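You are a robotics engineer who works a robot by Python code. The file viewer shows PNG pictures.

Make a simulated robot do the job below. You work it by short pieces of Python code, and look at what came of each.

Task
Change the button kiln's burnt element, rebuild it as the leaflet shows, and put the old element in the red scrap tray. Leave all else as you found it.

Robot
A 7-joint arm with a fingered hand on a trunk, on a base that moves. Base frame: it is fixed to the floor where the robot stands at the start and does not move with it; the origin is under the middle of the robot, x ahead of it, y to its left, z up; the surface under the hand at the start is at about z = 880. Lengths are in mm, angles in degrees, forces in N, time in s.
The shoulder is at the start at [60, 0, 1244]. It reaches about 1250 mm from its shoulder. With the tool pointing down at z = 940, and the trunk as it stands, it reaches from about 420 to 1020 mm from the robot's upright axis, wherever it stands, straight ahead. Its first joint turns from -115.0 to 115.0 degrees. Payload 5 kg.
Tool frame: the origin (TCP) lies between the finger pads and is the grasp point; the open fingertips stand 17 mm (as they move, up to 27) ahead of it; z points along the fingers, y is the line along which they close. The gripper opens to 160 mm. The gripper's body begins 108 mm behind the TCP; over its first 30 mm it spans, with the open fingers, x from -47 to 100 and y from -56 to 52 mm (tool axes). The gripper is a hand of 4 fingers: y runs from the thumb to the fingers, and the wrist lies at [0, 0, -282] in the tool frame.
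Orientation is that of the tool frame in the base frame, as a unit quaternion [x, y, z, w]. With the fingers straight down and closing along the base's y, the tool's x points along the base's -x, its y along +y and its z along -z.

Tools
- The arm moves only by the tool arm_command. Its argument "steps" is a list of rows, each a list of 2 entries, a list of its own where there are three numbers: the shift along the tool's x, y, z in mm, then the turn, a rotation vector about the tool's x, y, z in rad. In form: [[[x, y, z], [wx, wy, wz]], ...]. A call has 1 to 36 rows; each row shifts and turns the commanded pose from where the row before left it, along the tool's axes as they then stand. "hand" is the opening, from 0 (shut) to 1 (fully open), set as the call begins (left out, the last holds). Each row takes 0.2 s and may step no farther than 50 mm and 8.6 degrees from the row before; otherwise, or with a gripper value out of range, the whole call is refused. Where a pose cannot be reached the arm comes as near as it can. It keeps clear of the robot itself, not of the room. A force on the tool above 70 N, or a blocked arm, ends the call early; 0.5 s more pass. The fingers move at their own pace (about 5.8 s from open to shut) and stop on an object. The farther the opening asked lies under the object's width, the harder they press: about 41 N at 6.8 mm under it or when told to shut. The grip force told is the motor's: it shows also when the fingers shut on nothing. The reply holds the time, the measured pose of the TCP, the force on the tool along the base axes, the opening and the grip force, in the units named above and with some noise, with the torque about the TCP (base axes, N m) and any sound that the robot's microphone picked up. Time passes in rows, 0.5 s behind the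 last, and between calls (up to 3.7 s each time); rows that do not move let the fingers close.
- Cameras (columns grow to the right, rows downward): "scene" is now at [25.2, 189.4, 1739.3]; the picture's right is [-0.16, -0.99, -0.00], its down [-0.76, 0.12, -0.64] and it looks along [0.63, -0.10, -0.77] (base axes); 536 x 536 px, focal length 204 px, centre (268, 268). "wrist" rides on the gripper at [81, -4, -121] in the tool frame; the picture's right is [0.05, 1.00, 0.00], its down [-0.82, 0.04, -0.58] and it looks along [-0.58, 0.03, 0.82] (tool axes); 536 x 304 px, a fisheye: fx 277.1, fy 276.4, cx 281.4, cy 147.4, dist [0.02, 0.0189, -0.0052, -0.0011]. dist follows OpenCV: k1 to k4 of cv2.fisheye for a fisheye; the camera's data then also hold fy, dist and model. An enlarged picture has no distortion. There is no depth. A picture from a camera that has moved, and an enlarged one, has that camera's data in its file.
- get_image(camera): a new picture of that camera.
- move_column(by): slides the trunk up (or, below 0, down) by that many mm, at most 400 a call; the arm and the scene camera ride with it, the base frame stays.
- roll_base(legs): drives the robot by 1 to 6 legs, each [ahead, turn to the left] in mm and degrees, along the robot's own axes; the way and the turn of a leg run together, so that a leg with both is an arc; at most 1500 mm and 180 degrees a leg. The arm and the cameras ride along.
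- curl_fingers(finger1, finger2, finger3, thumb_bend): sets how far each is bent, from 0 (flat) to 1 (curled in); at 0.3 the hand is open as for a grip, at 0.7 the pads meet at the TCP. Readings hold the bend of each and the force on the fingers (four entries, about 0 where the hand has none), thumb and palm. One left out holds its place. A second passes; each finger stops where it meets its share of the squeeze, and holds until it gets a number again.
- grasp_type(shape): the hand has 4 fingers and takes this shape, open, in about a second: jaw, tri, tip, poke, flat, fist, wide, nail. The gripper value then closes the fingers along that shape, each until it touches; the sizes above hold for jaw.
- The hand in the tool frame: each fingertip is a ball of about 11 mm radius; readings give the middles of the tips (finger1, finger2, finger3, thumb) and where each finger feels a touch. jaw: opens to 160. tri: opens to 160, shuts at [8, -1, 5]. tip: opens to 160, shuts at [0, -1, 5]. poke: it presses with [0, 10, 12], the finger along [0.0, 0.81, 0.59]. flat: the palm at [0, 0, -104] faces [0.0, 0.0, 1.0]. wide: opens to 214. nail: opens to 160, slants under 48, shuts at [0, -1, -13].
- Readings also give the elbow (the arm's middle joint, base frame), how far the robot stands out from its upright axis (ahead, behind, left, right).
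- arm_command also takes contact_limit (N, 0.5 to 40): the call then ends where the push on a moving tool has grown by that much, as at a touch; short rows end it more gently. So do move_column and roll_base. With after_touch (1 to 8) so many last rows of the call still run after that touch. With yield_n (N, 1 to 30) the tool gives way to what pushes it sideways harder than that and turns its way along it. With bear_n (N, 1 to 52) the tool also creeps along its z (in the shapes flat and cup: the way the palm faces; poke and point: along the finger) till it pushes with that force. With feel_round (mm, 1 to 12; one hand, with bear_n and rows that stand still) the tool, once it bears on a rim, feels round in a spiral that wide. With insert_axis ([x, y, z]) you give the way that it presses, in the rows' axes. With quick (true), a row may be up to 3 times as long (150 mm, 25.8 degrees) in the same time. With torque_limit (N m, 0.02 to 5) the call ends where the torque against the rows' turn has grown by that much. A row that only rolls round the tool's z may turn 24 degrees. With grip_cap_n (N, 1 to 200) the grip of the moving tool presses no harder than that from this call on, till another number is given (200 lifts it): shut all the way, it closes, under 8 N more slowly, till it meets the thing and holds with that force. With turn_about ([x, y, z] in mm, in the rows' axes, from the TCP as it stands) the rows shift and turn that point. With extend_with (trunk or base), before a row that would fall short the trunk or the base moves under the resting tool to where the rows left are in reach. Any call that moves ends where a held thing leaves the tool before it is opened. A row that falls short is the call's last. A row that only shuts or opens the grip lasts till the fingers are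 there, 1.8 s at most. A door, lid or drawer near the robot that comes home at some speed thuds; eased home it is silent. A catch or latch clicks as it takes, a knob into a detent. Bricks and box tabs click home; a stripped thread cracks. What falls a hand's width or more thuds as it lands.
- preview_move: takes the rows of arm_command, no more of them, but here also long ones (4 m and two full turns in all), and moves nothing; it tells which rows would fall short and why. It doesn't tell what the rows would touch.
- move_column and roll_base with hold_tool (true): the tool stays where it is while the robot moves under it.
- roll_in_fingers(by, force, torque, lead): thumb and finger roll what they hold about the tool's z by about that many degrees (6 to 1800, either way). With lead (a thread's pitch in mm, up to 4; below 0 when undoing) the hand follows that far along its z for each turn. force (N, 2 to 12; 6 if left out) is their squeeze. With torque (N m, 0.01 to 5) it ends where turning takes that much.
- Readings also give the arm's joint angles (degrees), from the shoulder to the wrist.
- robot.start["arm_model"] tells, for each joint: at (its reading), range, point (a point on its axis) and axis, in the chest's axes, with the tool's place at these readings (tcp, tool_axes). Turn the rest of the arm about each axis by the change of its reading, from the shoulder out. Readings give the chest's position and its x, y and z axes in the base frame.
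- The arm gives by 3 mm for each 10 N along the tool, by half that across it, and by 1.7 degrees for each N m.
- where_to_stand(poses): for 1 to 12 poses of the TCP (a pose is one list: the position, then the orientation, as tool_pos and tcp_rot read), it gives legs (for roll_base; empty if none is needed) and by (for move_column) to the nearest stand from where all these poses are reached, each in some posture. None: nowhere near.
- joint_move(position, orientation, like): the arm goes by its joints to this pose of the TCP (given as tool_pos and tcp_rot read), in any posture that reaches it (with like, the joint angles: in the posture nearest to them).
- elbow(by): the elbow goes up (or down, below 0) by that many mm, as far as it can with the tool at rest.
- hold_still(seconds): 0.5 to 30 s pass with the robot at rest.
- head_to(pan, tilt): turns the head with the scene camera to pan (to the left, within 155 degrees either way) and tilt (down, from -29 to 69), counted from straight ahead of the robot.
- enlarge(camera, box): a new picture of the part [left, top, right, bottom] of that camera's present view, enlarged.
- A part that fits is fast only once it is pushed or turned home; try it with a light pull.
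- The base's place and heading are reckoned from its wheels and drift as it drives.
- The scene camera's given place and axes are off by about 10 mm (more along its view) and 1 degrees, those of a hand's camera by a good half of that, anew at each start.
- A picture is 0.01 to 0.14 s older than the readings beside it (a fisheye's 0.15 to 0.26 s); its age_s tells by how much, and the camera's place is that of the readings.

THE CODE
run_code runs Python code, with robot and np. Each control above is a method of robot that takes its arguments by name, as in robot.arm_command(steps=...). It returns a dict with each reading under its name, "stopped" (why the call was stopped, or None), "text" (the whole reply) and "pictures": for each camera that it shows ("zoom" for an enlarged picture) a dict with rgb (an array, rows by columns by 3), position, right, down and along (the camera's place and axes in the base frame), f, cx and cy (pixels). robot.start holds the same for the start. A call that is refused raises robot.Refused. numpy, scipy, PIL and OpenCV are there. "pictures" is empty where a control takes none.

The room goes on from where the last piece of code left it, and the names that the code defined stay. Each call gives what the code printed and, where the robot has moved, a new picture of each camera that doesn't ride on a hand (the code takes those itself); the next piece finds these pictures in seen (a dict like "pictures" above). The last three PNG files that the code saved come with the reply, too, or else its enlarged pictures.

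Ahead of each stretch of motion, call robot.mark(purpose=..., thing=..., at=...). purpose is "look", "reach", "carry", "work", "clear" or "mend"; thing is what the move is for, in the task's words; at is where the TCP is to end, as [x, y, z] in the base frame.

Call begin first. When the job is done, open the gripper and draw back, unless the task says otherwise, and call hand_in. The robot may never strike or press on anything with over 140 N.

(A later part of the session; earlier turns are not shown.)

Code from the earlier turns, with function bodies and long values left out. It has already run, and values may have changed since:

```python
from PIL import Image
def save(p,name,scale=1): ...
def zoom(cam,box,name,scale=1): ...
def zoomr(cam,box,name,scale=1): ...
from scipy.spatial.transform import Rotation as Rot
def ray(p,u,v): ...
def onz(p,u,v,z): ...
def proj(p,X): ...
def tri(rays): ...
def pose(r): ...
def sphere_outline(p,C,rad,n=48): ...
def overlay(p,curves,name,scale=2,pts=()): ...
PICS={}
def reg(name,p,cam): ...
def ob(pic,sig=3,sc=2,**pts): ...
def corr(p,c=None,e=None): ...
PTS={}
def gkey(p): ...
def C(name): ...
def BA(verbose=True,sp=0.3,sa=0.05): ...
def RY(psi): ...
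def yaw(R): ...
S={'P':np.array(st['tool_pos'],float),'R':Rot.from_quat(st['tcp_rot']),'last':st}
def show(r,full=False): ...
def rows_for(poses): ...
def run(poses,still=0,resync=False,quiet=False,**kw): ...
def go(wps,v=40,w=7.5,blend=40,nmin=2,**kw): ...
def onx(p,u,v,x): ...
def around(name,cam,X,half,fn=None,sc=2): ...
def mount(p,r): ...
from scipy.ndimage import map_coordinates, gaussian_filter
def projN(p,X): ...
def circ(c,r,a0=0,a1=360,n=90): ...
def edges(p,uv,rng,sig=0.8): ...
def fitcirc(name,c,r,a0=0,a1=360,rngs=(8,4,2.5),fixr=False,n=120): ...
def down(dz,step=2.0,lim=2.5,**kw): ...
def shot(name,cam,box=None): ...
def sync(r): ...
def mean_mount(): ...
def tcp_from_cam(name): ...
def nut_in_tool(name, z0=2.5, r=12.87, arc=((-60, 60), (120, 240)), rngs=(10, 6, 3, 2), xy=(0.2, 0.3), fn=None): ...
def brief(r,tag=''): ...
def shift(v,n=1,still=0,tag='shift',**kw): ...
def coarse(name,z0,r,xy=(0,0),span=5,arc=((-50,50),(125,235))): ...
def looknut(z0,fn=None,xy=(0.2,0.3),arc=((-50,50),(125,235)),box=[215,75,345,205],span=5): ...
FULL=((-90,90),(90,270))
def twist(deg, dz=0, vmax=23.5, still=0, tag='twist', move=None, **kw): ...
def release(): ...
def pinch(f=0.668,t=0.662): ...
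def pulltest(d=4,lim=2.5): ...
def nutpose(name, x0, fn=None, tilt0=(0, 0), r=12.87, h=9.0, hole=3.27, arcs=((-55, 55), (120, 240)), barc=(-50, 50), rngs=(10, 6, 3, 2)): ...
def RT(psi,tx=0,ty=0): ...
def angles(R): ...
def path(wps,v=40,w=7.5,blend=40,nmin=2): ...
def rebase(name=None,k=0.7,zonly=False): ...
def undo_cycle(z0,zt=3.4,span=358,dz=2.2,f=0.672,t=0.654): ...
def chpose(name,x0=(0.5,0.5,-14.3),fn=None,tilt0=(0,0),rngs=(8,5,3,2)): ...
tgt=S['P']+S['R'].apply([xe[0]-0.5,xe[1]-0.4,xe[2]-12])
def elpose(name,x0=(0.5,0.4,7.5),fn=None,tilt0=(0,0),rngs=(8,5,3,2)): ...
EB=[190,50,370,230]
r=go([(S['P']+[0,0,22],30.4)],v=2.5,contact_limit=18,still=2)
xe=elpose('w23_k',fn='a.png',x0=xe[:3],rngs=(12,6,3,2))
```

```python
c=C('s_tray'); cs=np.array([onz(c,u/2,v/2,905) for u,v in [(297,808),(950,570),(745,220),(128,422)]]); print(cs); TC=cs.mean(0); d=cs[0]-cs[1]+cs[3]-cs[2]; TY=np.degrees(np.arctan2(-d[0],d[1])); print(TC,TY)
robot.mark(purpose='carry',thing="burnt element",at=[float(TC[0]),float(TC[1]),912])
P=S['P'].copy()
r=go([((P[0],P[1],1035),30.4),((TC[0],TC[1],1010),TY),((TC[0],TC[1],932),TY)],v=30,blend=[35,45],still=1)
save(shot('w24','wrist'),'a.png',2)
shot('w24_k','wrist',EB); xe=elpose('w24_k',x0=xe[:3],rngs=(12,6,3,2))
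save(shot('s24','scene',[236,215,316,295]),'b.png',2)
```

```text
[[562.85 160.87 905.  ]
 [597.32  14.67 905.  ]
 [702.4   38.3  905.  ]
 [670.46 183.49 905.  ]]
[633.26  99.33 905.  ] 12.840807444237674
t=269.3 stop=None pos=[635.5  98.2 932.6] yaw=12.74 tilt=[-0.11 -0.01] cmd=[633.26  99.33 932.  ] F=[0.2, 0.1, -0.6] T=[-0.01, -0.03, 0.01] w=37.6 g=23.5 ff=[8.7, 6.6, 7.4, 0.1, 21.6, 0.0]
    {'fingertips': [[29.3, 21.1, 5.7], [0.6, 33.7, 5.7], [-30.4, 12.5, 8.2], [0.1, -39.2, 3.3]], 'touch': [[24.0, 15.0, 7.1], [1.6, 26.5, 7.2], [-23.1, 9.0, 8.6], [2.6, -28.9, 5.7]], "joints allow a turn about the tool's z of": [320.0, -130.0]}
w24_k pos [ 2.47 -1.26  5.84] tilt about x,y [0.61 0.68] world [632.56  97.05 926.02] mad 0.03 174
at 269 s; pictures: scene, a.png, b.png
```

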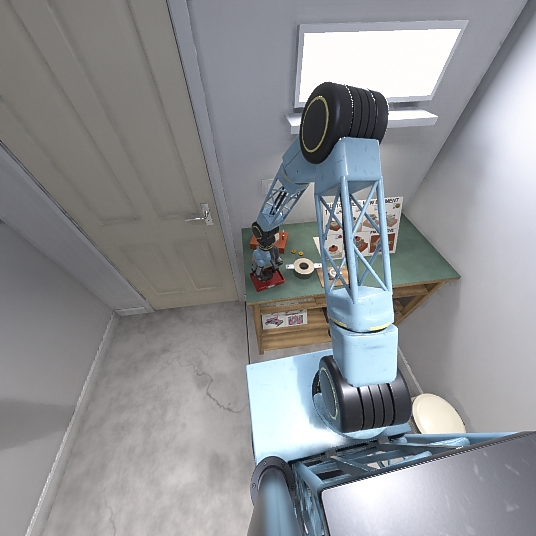

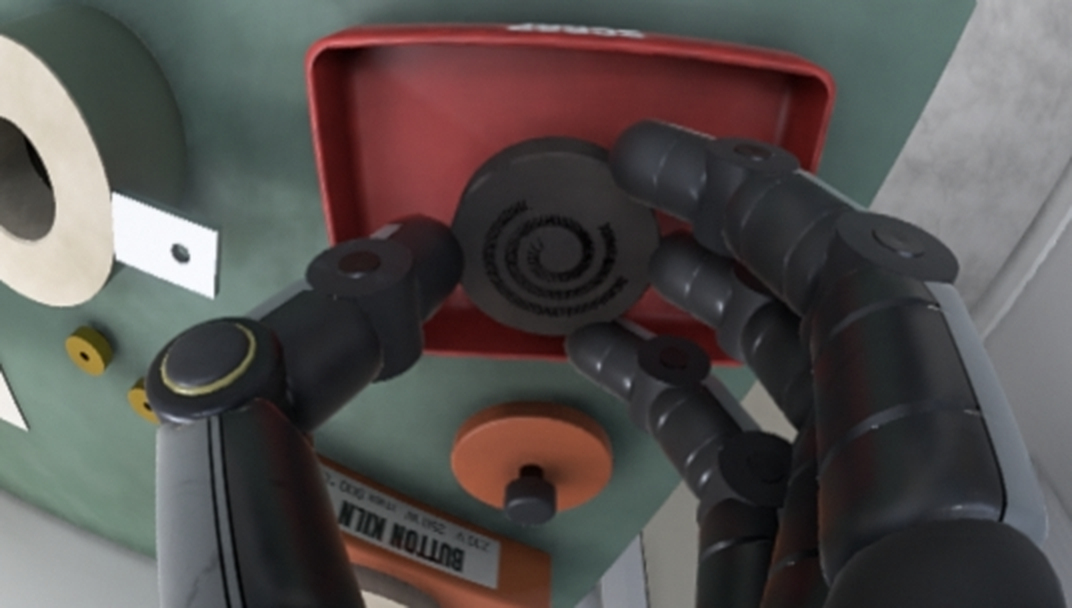

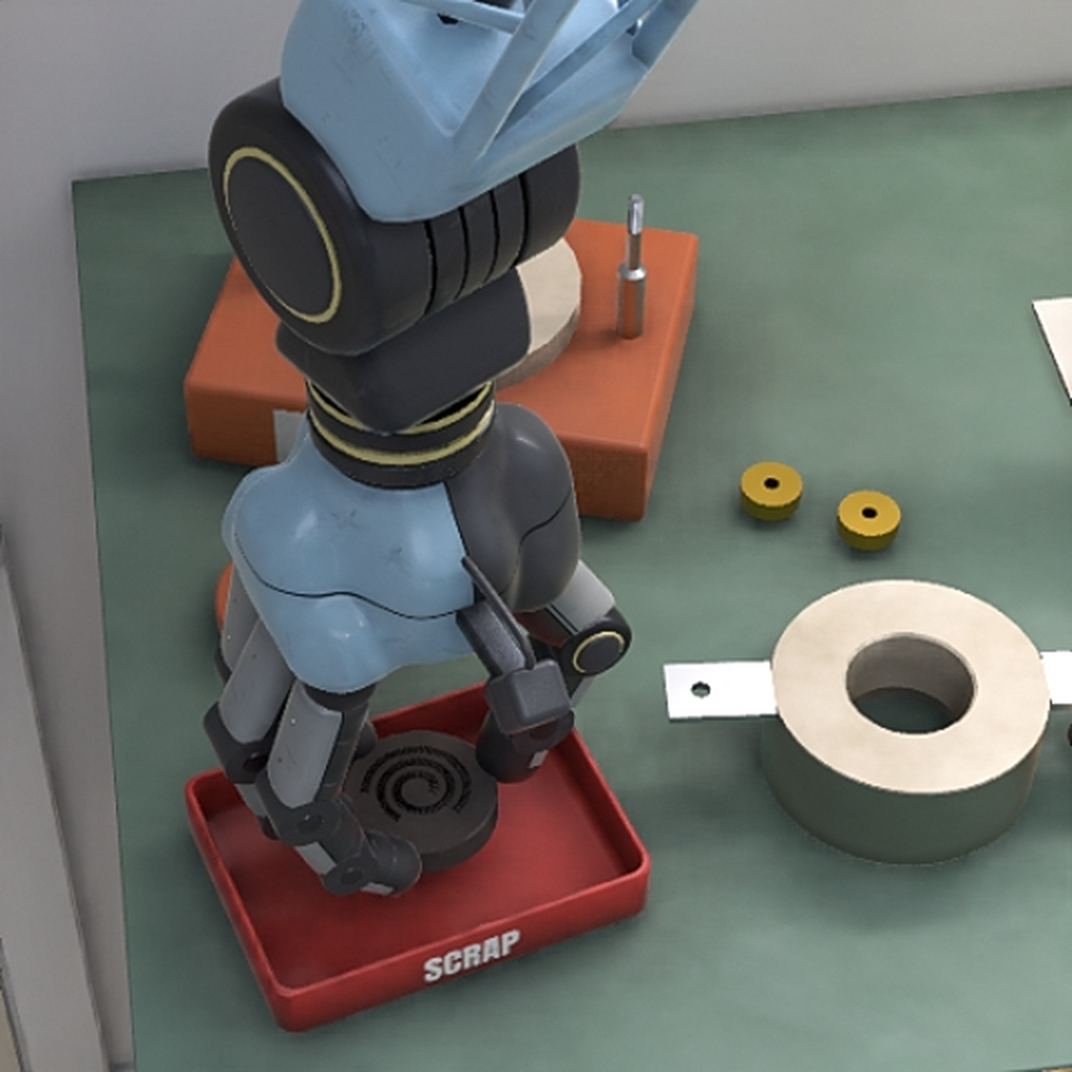

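```python
r=down(30,2.0,2.5,quiet=True); brief(r,'down')
shot('w25_k','wrist',EB); xe=elpose('w25_k',x0=xe[:3],rngs=(12,6,3,2),fn='a.png')
if r['stopped'] and r['tool_pos'][2]<920:
    robot.mark(purpose='clear',thing="burnt element",at=[float(TC[0]),float(TC[1]),980])
    r=run([],still=6,hand=0.48,quiet=True); brief(r,'open'); print(r['fingertips'])
    save(shot('w26_k','wrist',EB),'b.png',2)
    around('s26','scene',TC,24,'c.png')
```

```text
down t=272.0 stop=stopped in row 11: the force on the tool changed by as much as was asked; the commanded pose now lies on the row's line, as far along as the tool got pos=[633.9  99.9 914.4] yaw=12.7 F=[-1.1, 0.3, -0.1] T=[0.03, 0.01, -0.03] w=37.6 g=23.8 tips=[0.6, 33.7, 5.7],[0.1, -39.2, 3.3] touch=[[25.2, 15.1, 7.3], [0.6, 26.2, 6.8], [-23.6, 8.6, 8.0], [1.9, -29.0, 5.7]] {}
w25_k pos [ 2.41 -1.29  5.98] tilt about x,y [0.57 0.72] world [633.32  97.9  908.4 ] mad 0.04 177
open t=274.5 stop=None pos=[633.9 100.  914.4] yaw=12.7 F=[-0.03, -0.05, 0.16] T=[-0.03, 0.01, -0.03] w=77.2 g=0.1 tips=[0.0, 49.0, 6.0],[-0.1, -51.8, 4.2] touch=None {}
[[29.5, 49.4, 5.8], [0.0, 49.0, 6.0], [-30.3, 48.1, 6.1], [-0.1, -51.8, 4.2]]
at 275 s; pictures: scene, a.png, b.png, c.png
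```

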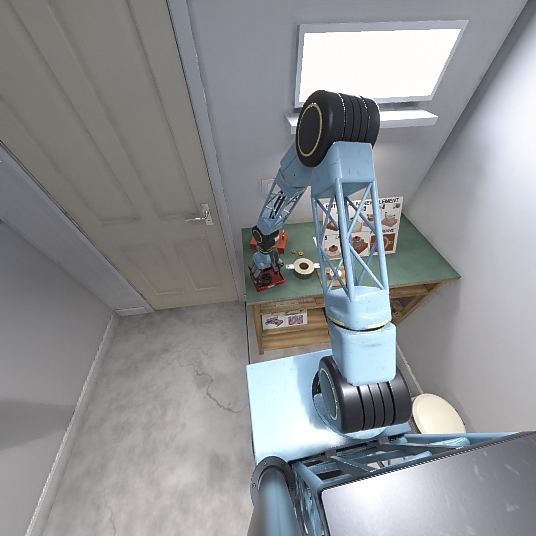

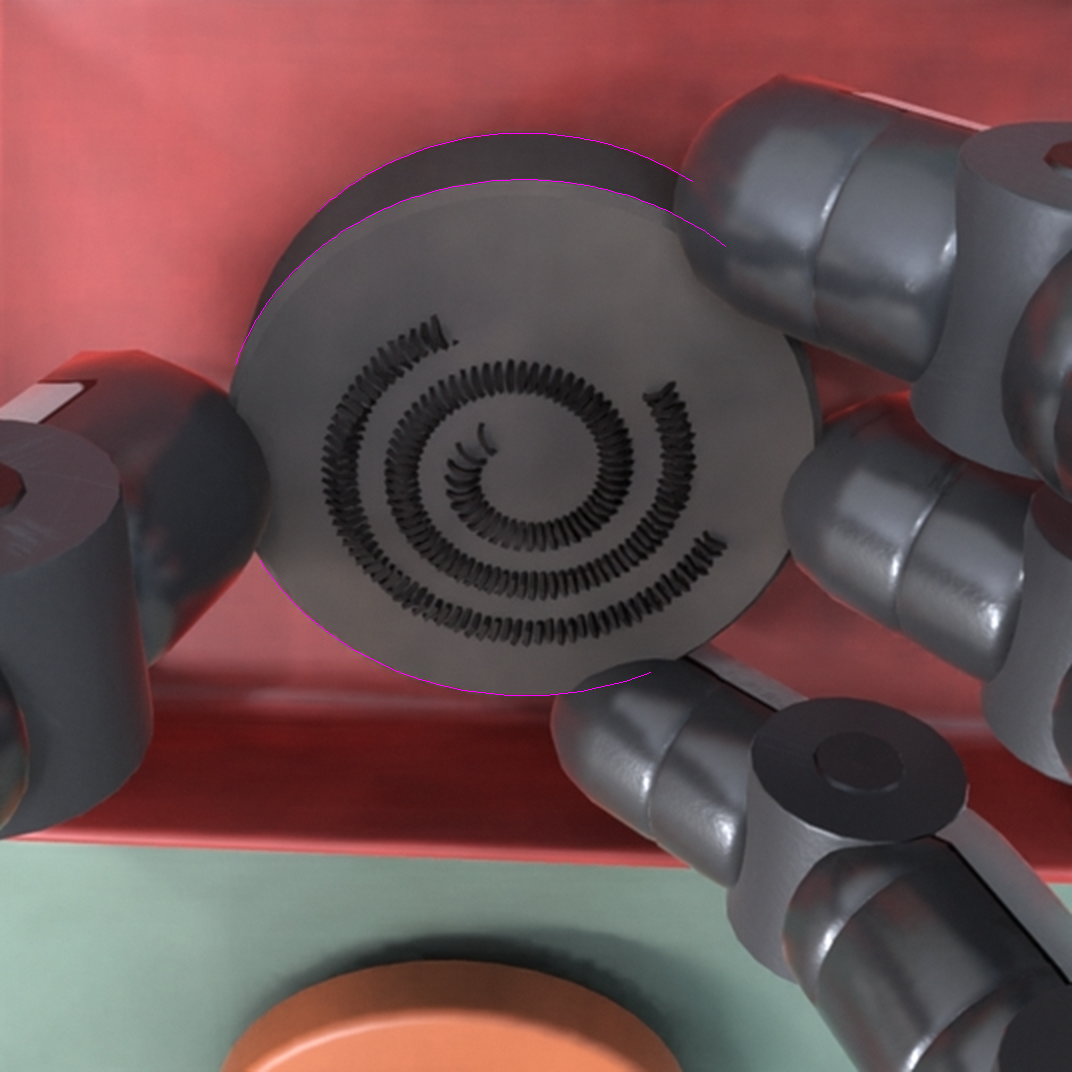

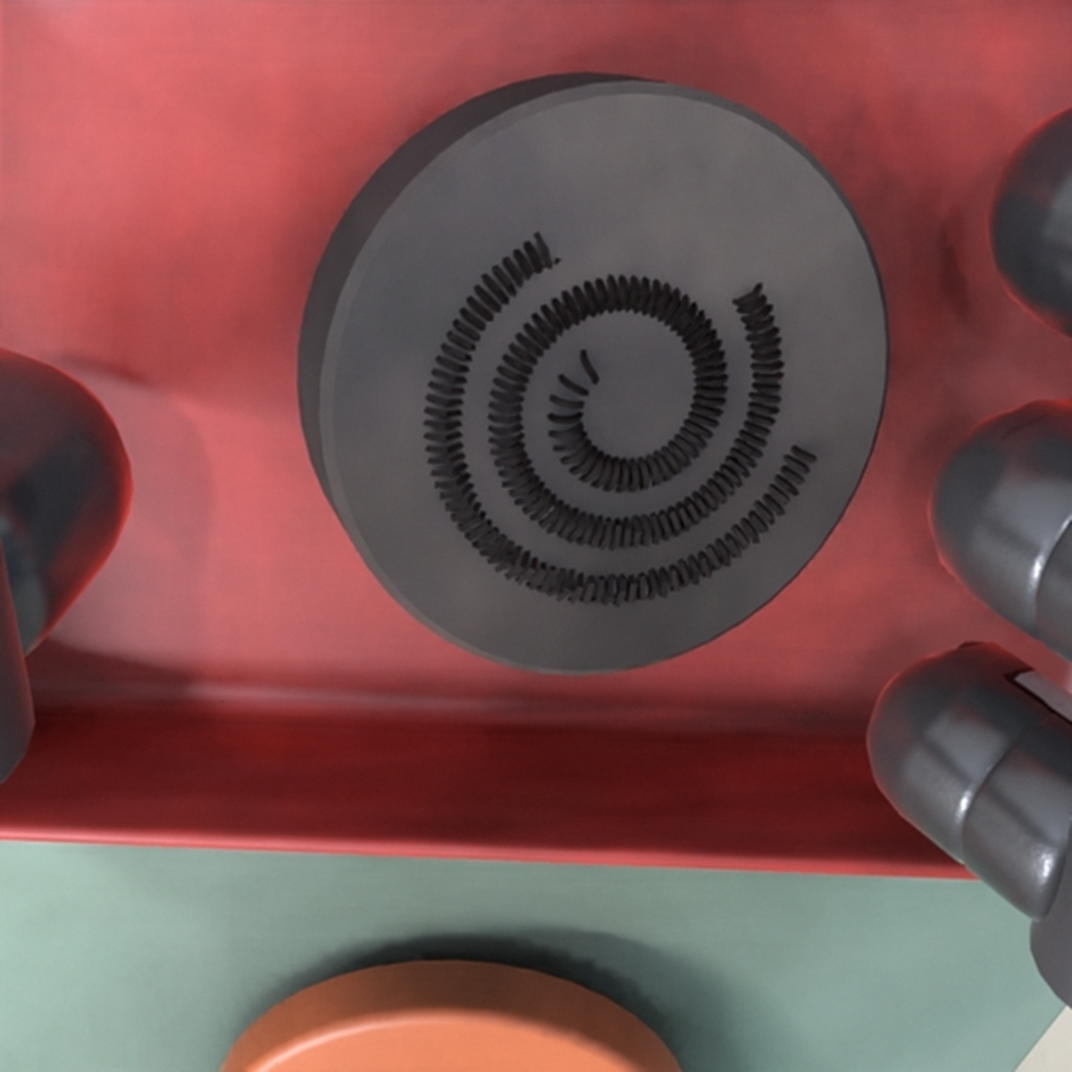

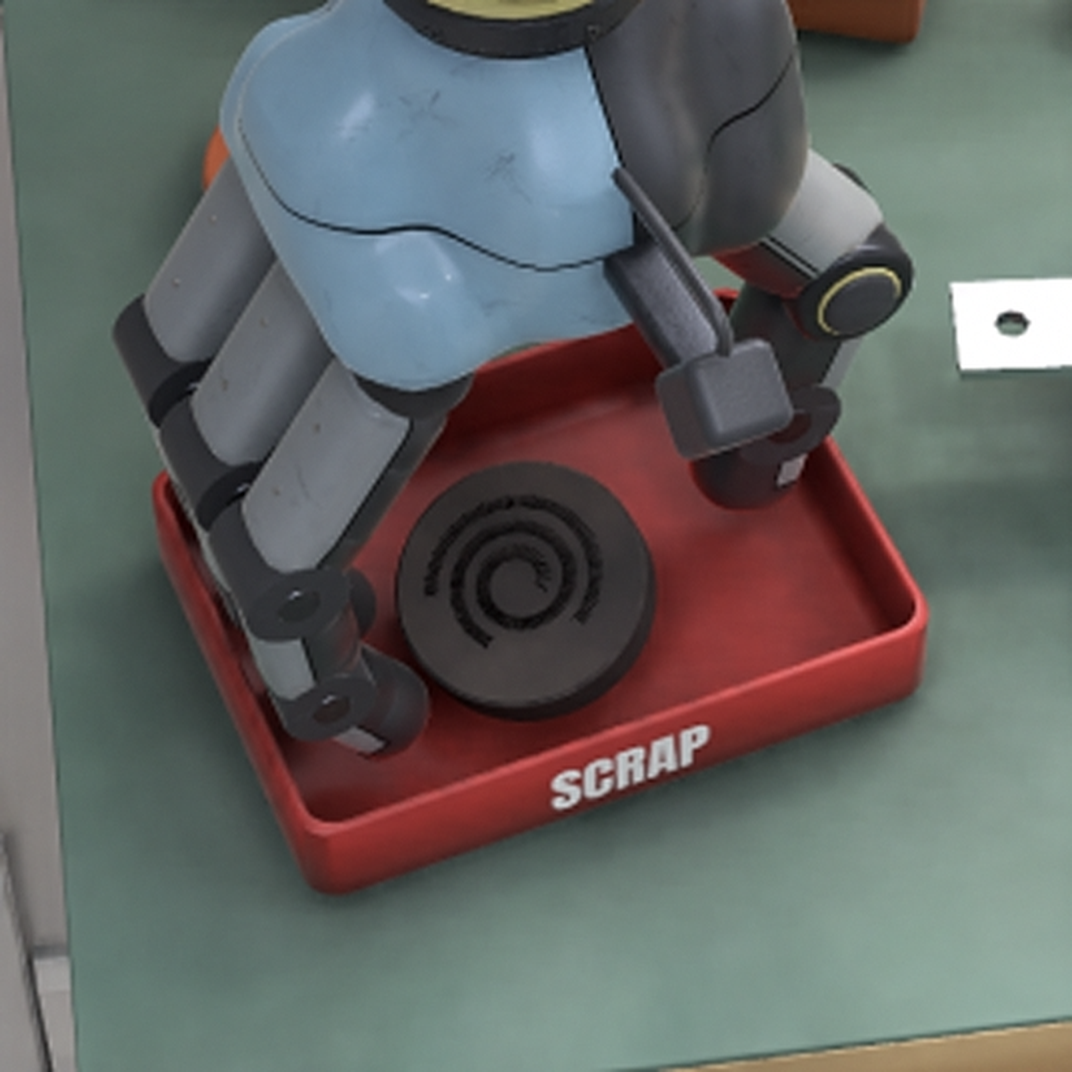

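```python
def rectify(name,cen,yawdeg,half=32,px=10,Rm=None):
    # top view; picture's left is the direction 'yawdeg' from +y
    p=C(name); g=(np.arange(2*half*px)+.5)/px-half; U,V=np.meshgrid(g,g)
    loc=np.c_[-V.ravel(),-U.ravel(),0*U.ravel()]; loc=Rot.from_euler('z',yawdeg,degrees=True).apply(loc)
    if Rm is not None: loc=Rm.apply(loc)
    uv=projN(p,np.array(cen)+loc)
    im=np.stack([map_coordinates(p['rgb'][...,k].astype(float),[uv[:,1]-.5,uv[:,0]-.5],order=3) for k in range(3)],1).reshape(len(g),len(g),3)
    return im
def norm(im,lo=1,hi=80):
    n=im.shape[0]; c=im[n//5:-n//5,n//5:-n//5]; a,b=np.percentile(c,lo),np.percentile(c,hi); return np.clip((im-a)/(b-a)*220,0,255).astype(np.uint8)
def grid(im):
    im=im.copy(); n=im.shape[0]; im[n//2,:]=(255,0,0); im[:,n//2]=(255,0,0); return im
d=PTS['rFL']-PTS['rFR']; print('rails',np.degrees(np.arctan2(-d[0],d[1]))); d=PTS['bFL']-PTS['bFR']+PTS['bBL']-PTS['bBR']; BY=np.degrees(np.arctan2(-d[0],d[1])); print('board',BY)
KY=-22.45
_,w_=nut_in_tool('w20_e',z0=38.9,r=29,arc=FULL,rngs=(6,4,2),xy=(0,1.8))
A=rectify('w20_e',w_+[0,0,1.5],KY,px=8); B=rectify('w0_el',[584.55,-243.77,916.5],BY,px=8)
Image.fromarray(np.hstack([grid(norm(A)),grid(norm(B))])).save('a.png')
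PE=30.4-KY+BY; print(PE)
r=go([((TC[0],TC[1],985),TY+3),((622,20,1000),22)],v=32,blend=35,quiet=True)
robot.mark(purpose='reach',thing="new element",at=[584,-244,920])
r=go([((584.3,-243.7,1000),PE),((584.3,-243.7,953),PE)],v=35,blend=22,still=1)
shot('w27','wrist'); rebase('w27'); shot('w27_e','wrist',[232,47,332,147])
xe,we=nut_in_tool('w27_e',z0=38.9,r=29,arc=FULL,rngs=(20,12,6,3),fn='b.png')
around('s27','scene',[893,40,950],12,'c.png')
```

```text
rails -3.2732435651022684
board -2.4961274183993307
w20_e in tool [-0.01  1.77 39.03] world [891.38  40.33 952.21] mad 0.07 118
50.35387258160066
t=279.1 stop=None pos=[ 585.9 -245.7  953.5] yaw=50.16 tilt=[-0.1  -0.05] cmd=[ 584.3 -243.7  953. ] F=[-0.3, -0.1, 0.2] T=[0.01, -0.02, 0.02] w=77.1 g=0.1 ff=[0.0, 0.0, 0.0, 0.1, 0.0, 0.0]
    {'fingertips': [[29.5, 49.4, 5.8], [0.0, 49.0, 6.0], [-30.3, 48.1, 6.1], [-0.1, -51.8, 4.2]], "joints allow a turn about the tool's z of": [360.0, -60.0]}
rebase [ 0.78 -1.12 -0.07]
w27_e in tool [-0.73  1.91 38.34] world [ 583.86 -243.19  913.95] mad 0.03 113
at 279 s; pictures: scene, a.png, b.png, c.png
```

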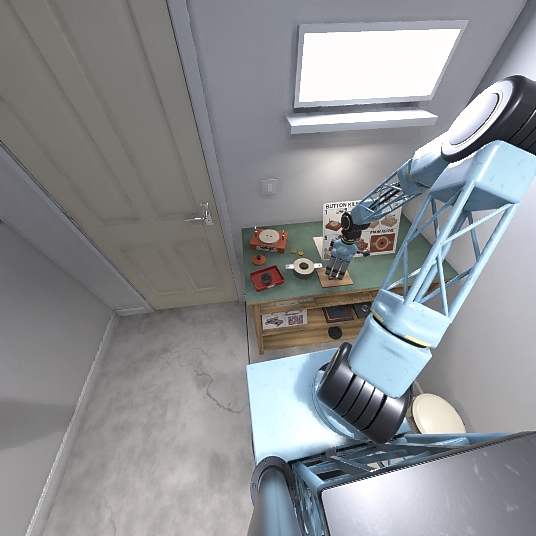

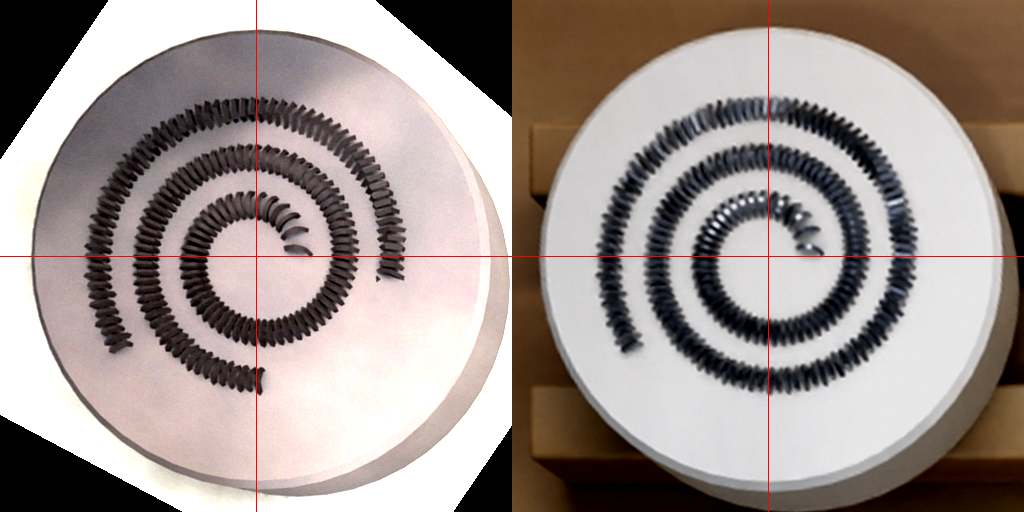

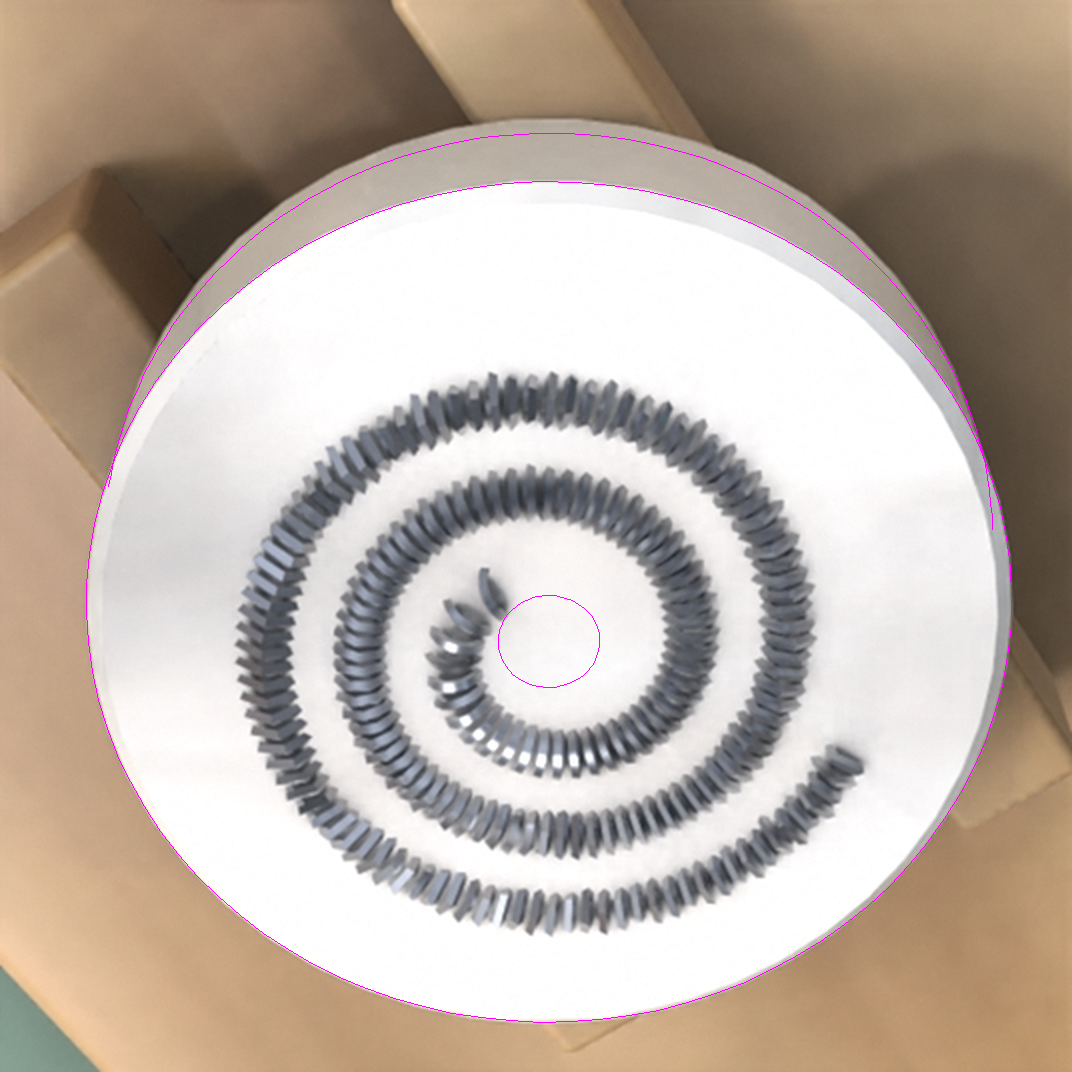

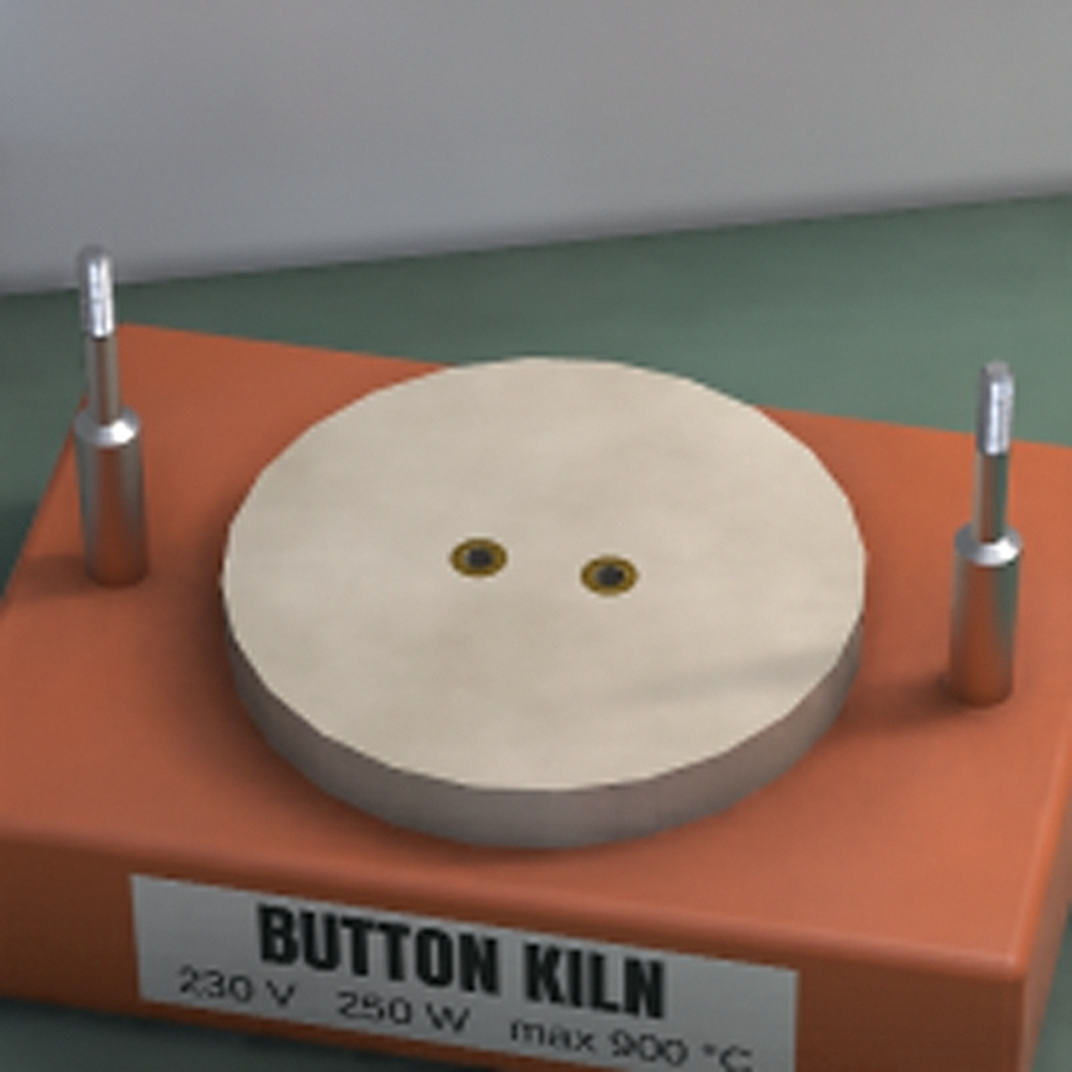

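```python
tgt=S['P']+S['R'].apply([xe[0]+0.6,xe[1]-0.3,xe[2]-7.0])
r=go([(tgt,PE)],v=12,hand=0.43,still=1,quiet=True); brief(r,'down')
shot('w28_k','wrist',EB); xe=elpose('w28_k',x0=(0,0.3,6.5),fn='a.png',rngs=(12,6,3,2))
nut_in_tool('w28_k',z0=xe[2],r=29,arc=FULL,rngs=(4,2),xy=xe[:2])
```

```text
down t=280.4 stop=None pos=[ 582.7 -242.7  921.4] yaw=50.2 F=[-0.1, -0.8, -0.6] T=[0.0, -0.02, 0.02] w=68.5 g=0.1 tips=[-0.1, 43.6, 6.0],[-0.6, -46.9, 3.4] touch=None {}
w28_k pos [-0.36 -0.34  7.75] tilt about x,y [0.18 0.37] world [ 582.59 -242.19  913.59] mad 0.05 200
w28_k in tool [-0.72 -0.42  8.38] world [ 582.88 -241.97  912.97] mad 0.05 105
at 280 s; pictures: scene, a.png
```

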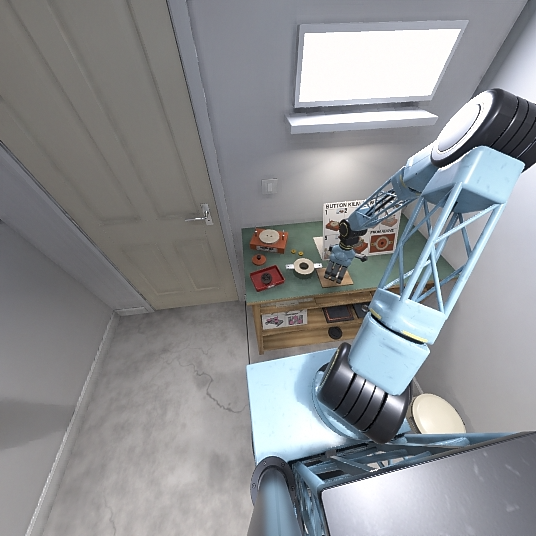

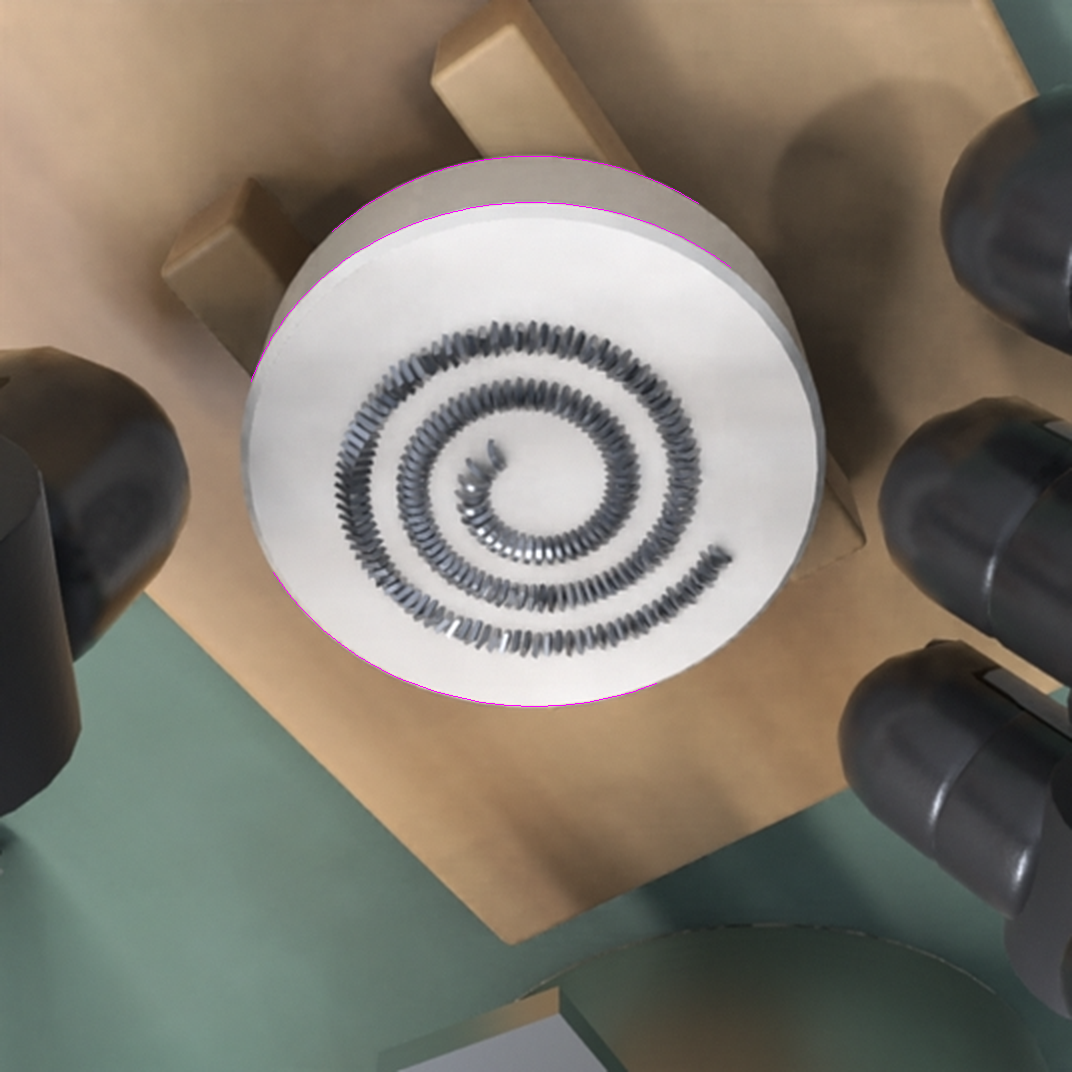

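```python
r=shift([-0.2,-0.3,1.7],still=7,hand=0,grip_cap_n=24,tag='close'); print(r['finger forces'],r['fingertips'])
shot('w29_k','wrist',EB); xe=elpose('w29_k',x0=(0,-0.5,6.5),fn='a.png',rngs=(12,6,3,2))
```

```text
close t=282.5 stop=None pos=[ 583.4 -243.2  922.3] yaw=50.2 F=[-0.18, -0.17, 0.15] T=[0.01, -0.01, 0.04] w=44.4 g=0.3 tips=[-0.1, 37.9, 7.4],[-0.3, -41.0, 3.4] touch=[[21.2, 14.7, 6.8], None, [-22.2, 16.8, 6.6], [-0.7, -29.3, 4.6]] {}
[0.8, 0.0, 0.6, 0.0, 0.9, 0.0] [[30.5, 21.2, 7.9], [-0.1, 37.9, 7.4], [-30.5, 22.9, 6.2], [-0.3, -41.0, 3.4]]
w29_k pos [-0.48  0.1   4.68] tilt about x,y [0.15 0.39] world [ 583.96 -241.31  917.  ] mad 0.04 190
at 282 s; pictures: scene, a.png
```

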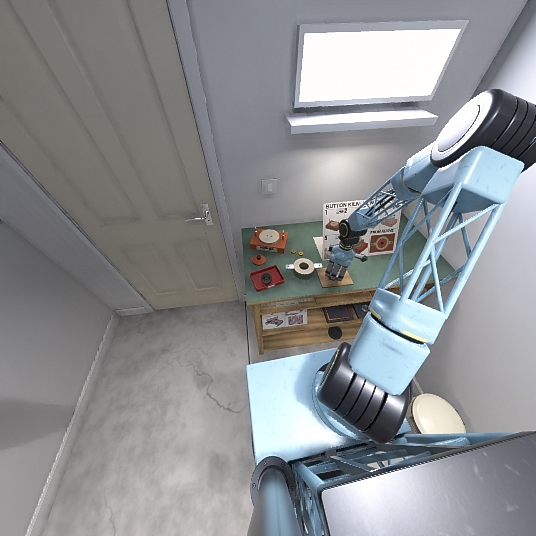

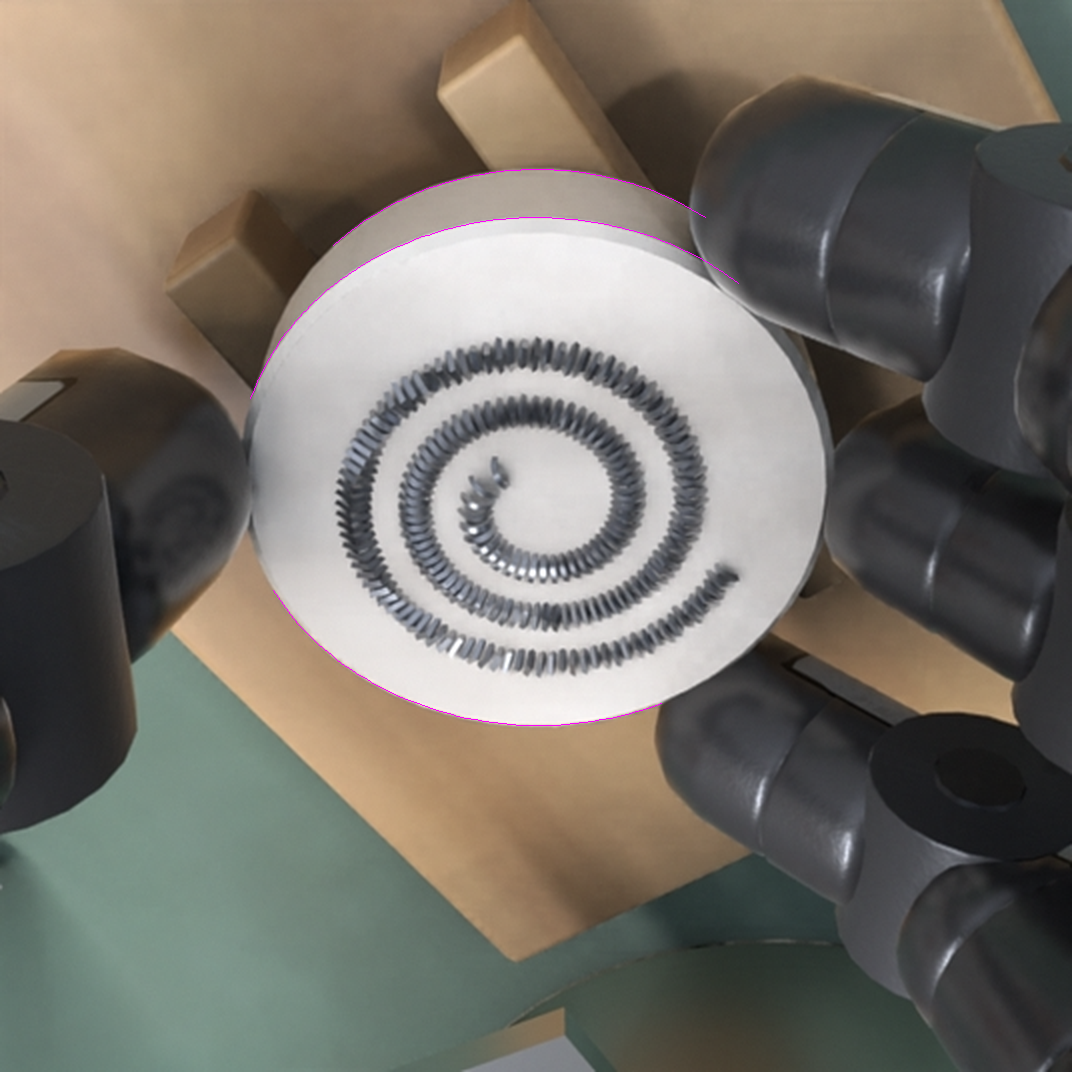

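```python
r=robot.hold_still(seconds=0.5); S['last']=r; brief(r,'held'); print(r['finger forces'],r['fingertips'])
shot('w30_k','wrist',EB); xe=elpose('w30_k',x0=(0,-0.5,5),fn='a.png',rngs=(12,6,3,2))
```

```text
held t=283.0 stop=None pos=[ 583.7 -243.4  922.1] yaw=50.2 F=[-0.16, 0.35, 0.11] T=[0.05, 0.03, 0.02] w=41.9 g=23.9 tips=[0.1, 36.3, 6.2],[-0.1, -36.8, 3.2] touch=[[22.6, 15.4, 6.1], [-1.0, 28.0, 6.8], [-23.1, 17.4, 6.6], [-0.7, -28.2, 4.5]] {}
[4.9, 6.0, 4.7, 0.0, 16.7, 0.0] [[30.0, 18.2, 5.7], [0.1, 36.3, 6.2], [-30.3, 22.5, 5.6], [-0.1, -36.8, 3.2]]
w30_k pos [-0.6  -0.81  4.68] tilt about x,y [0.35 0.29] world [ 585.04 -242.07  916.81] mad 0.04 186
at 283 s; pictures: scene, a.png
```

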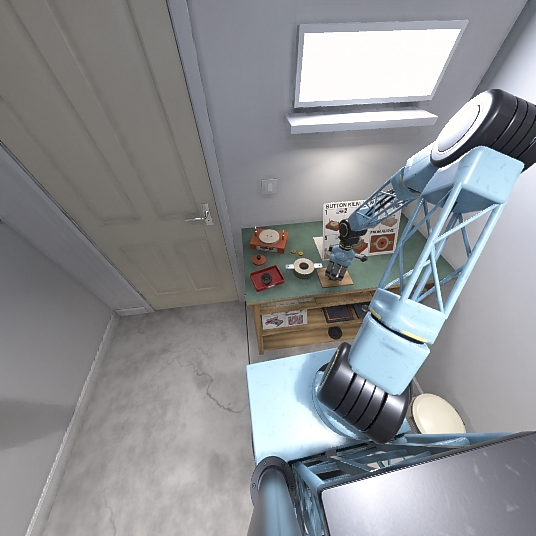

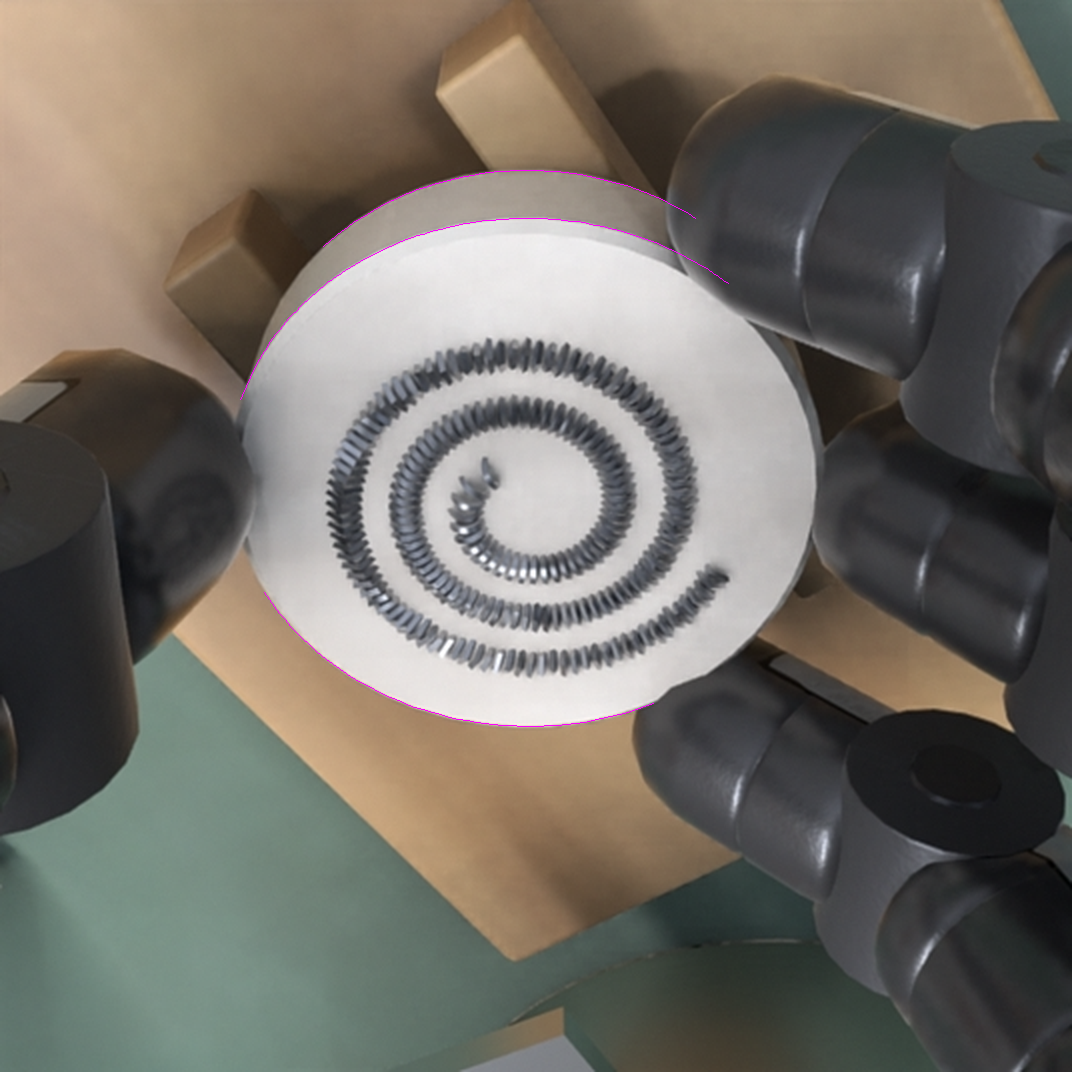

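```python
robot.mark(purpose='carry',thing="new element",at=[892,40,959])
P=S['P'].copy(); H=np.array([892.0,40.2])-RY(30.4).apply([-0.6,-0.8,0])[:2]
r=go([((P[0],P[1],1010),PE),((760,-60,1055),39),((H[0],H[1],1052),30.4),((H[0],H[1],980),30.4)],v=35,blend=[55,60,20],still=2)
shot('w31','wrist'); rebase('w31',k=0.5); save(PICS['w31'],'c.png',2)
shot('w31_k','wrist',EB); xe=elpose('w31_k',x0=xe[:3],rngs=(12,6,3,2))
HB=[175,0,385,210]
shot('w31_h','wrist',HB)
xh,wh=nut_in_tool('w31_h',z0=39.5,r=57.8,arc=((-85,-30),(-30,25),(205,225)),rngs=(14,8,4),xy=xe[:2],fn='a.png')
around('s31','scene',[893,40,960],22,'b.png')
```

```text
t=287.3 stop=None pos=[890.5  42.4 981.9] yaw=30.49 tilt=[ 0.03 -0.11] cmd=[891.08  40.59 980.  ] F=[0.1, 0.1, -0.4] T=[0.01, 0.0, 0.02] w=40.5 g=24.1 ff=[6.2, 7.8, 6.9, 0.1, 21.1, 0.0]
    {'mean force': [0.27, -0.02, -0.63], 'fingertips': [[30.0, 18.2, 5.7], [0.1, 36.3, 6.2], [-30.2, 20.7, 5.7], [-0.1, -36.8, 3.2]], 'touch': [[22.6, 14.8, 6.8], [-1.1, 27.6, 6.6], [-23.1, 16.7, 6.9], [-0.8, -27.3, 4.2]], "joints allow a turn about the tool's z of": [320.0, -80.0]}
rebase [0.14 0.95 0.84]
w31_k pos [-0.78  0.39  4.25] tilt about x,y [0.82 0.22] world [892.7   43.31 977.22] mad 0.03 171
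w31_h in tool [-0.07 -3.22 40.58] world [893.99  39.8  940.9 ] mad 0.10 174
at 287 s; pictures: scene, c.png, a.png, b.png
```

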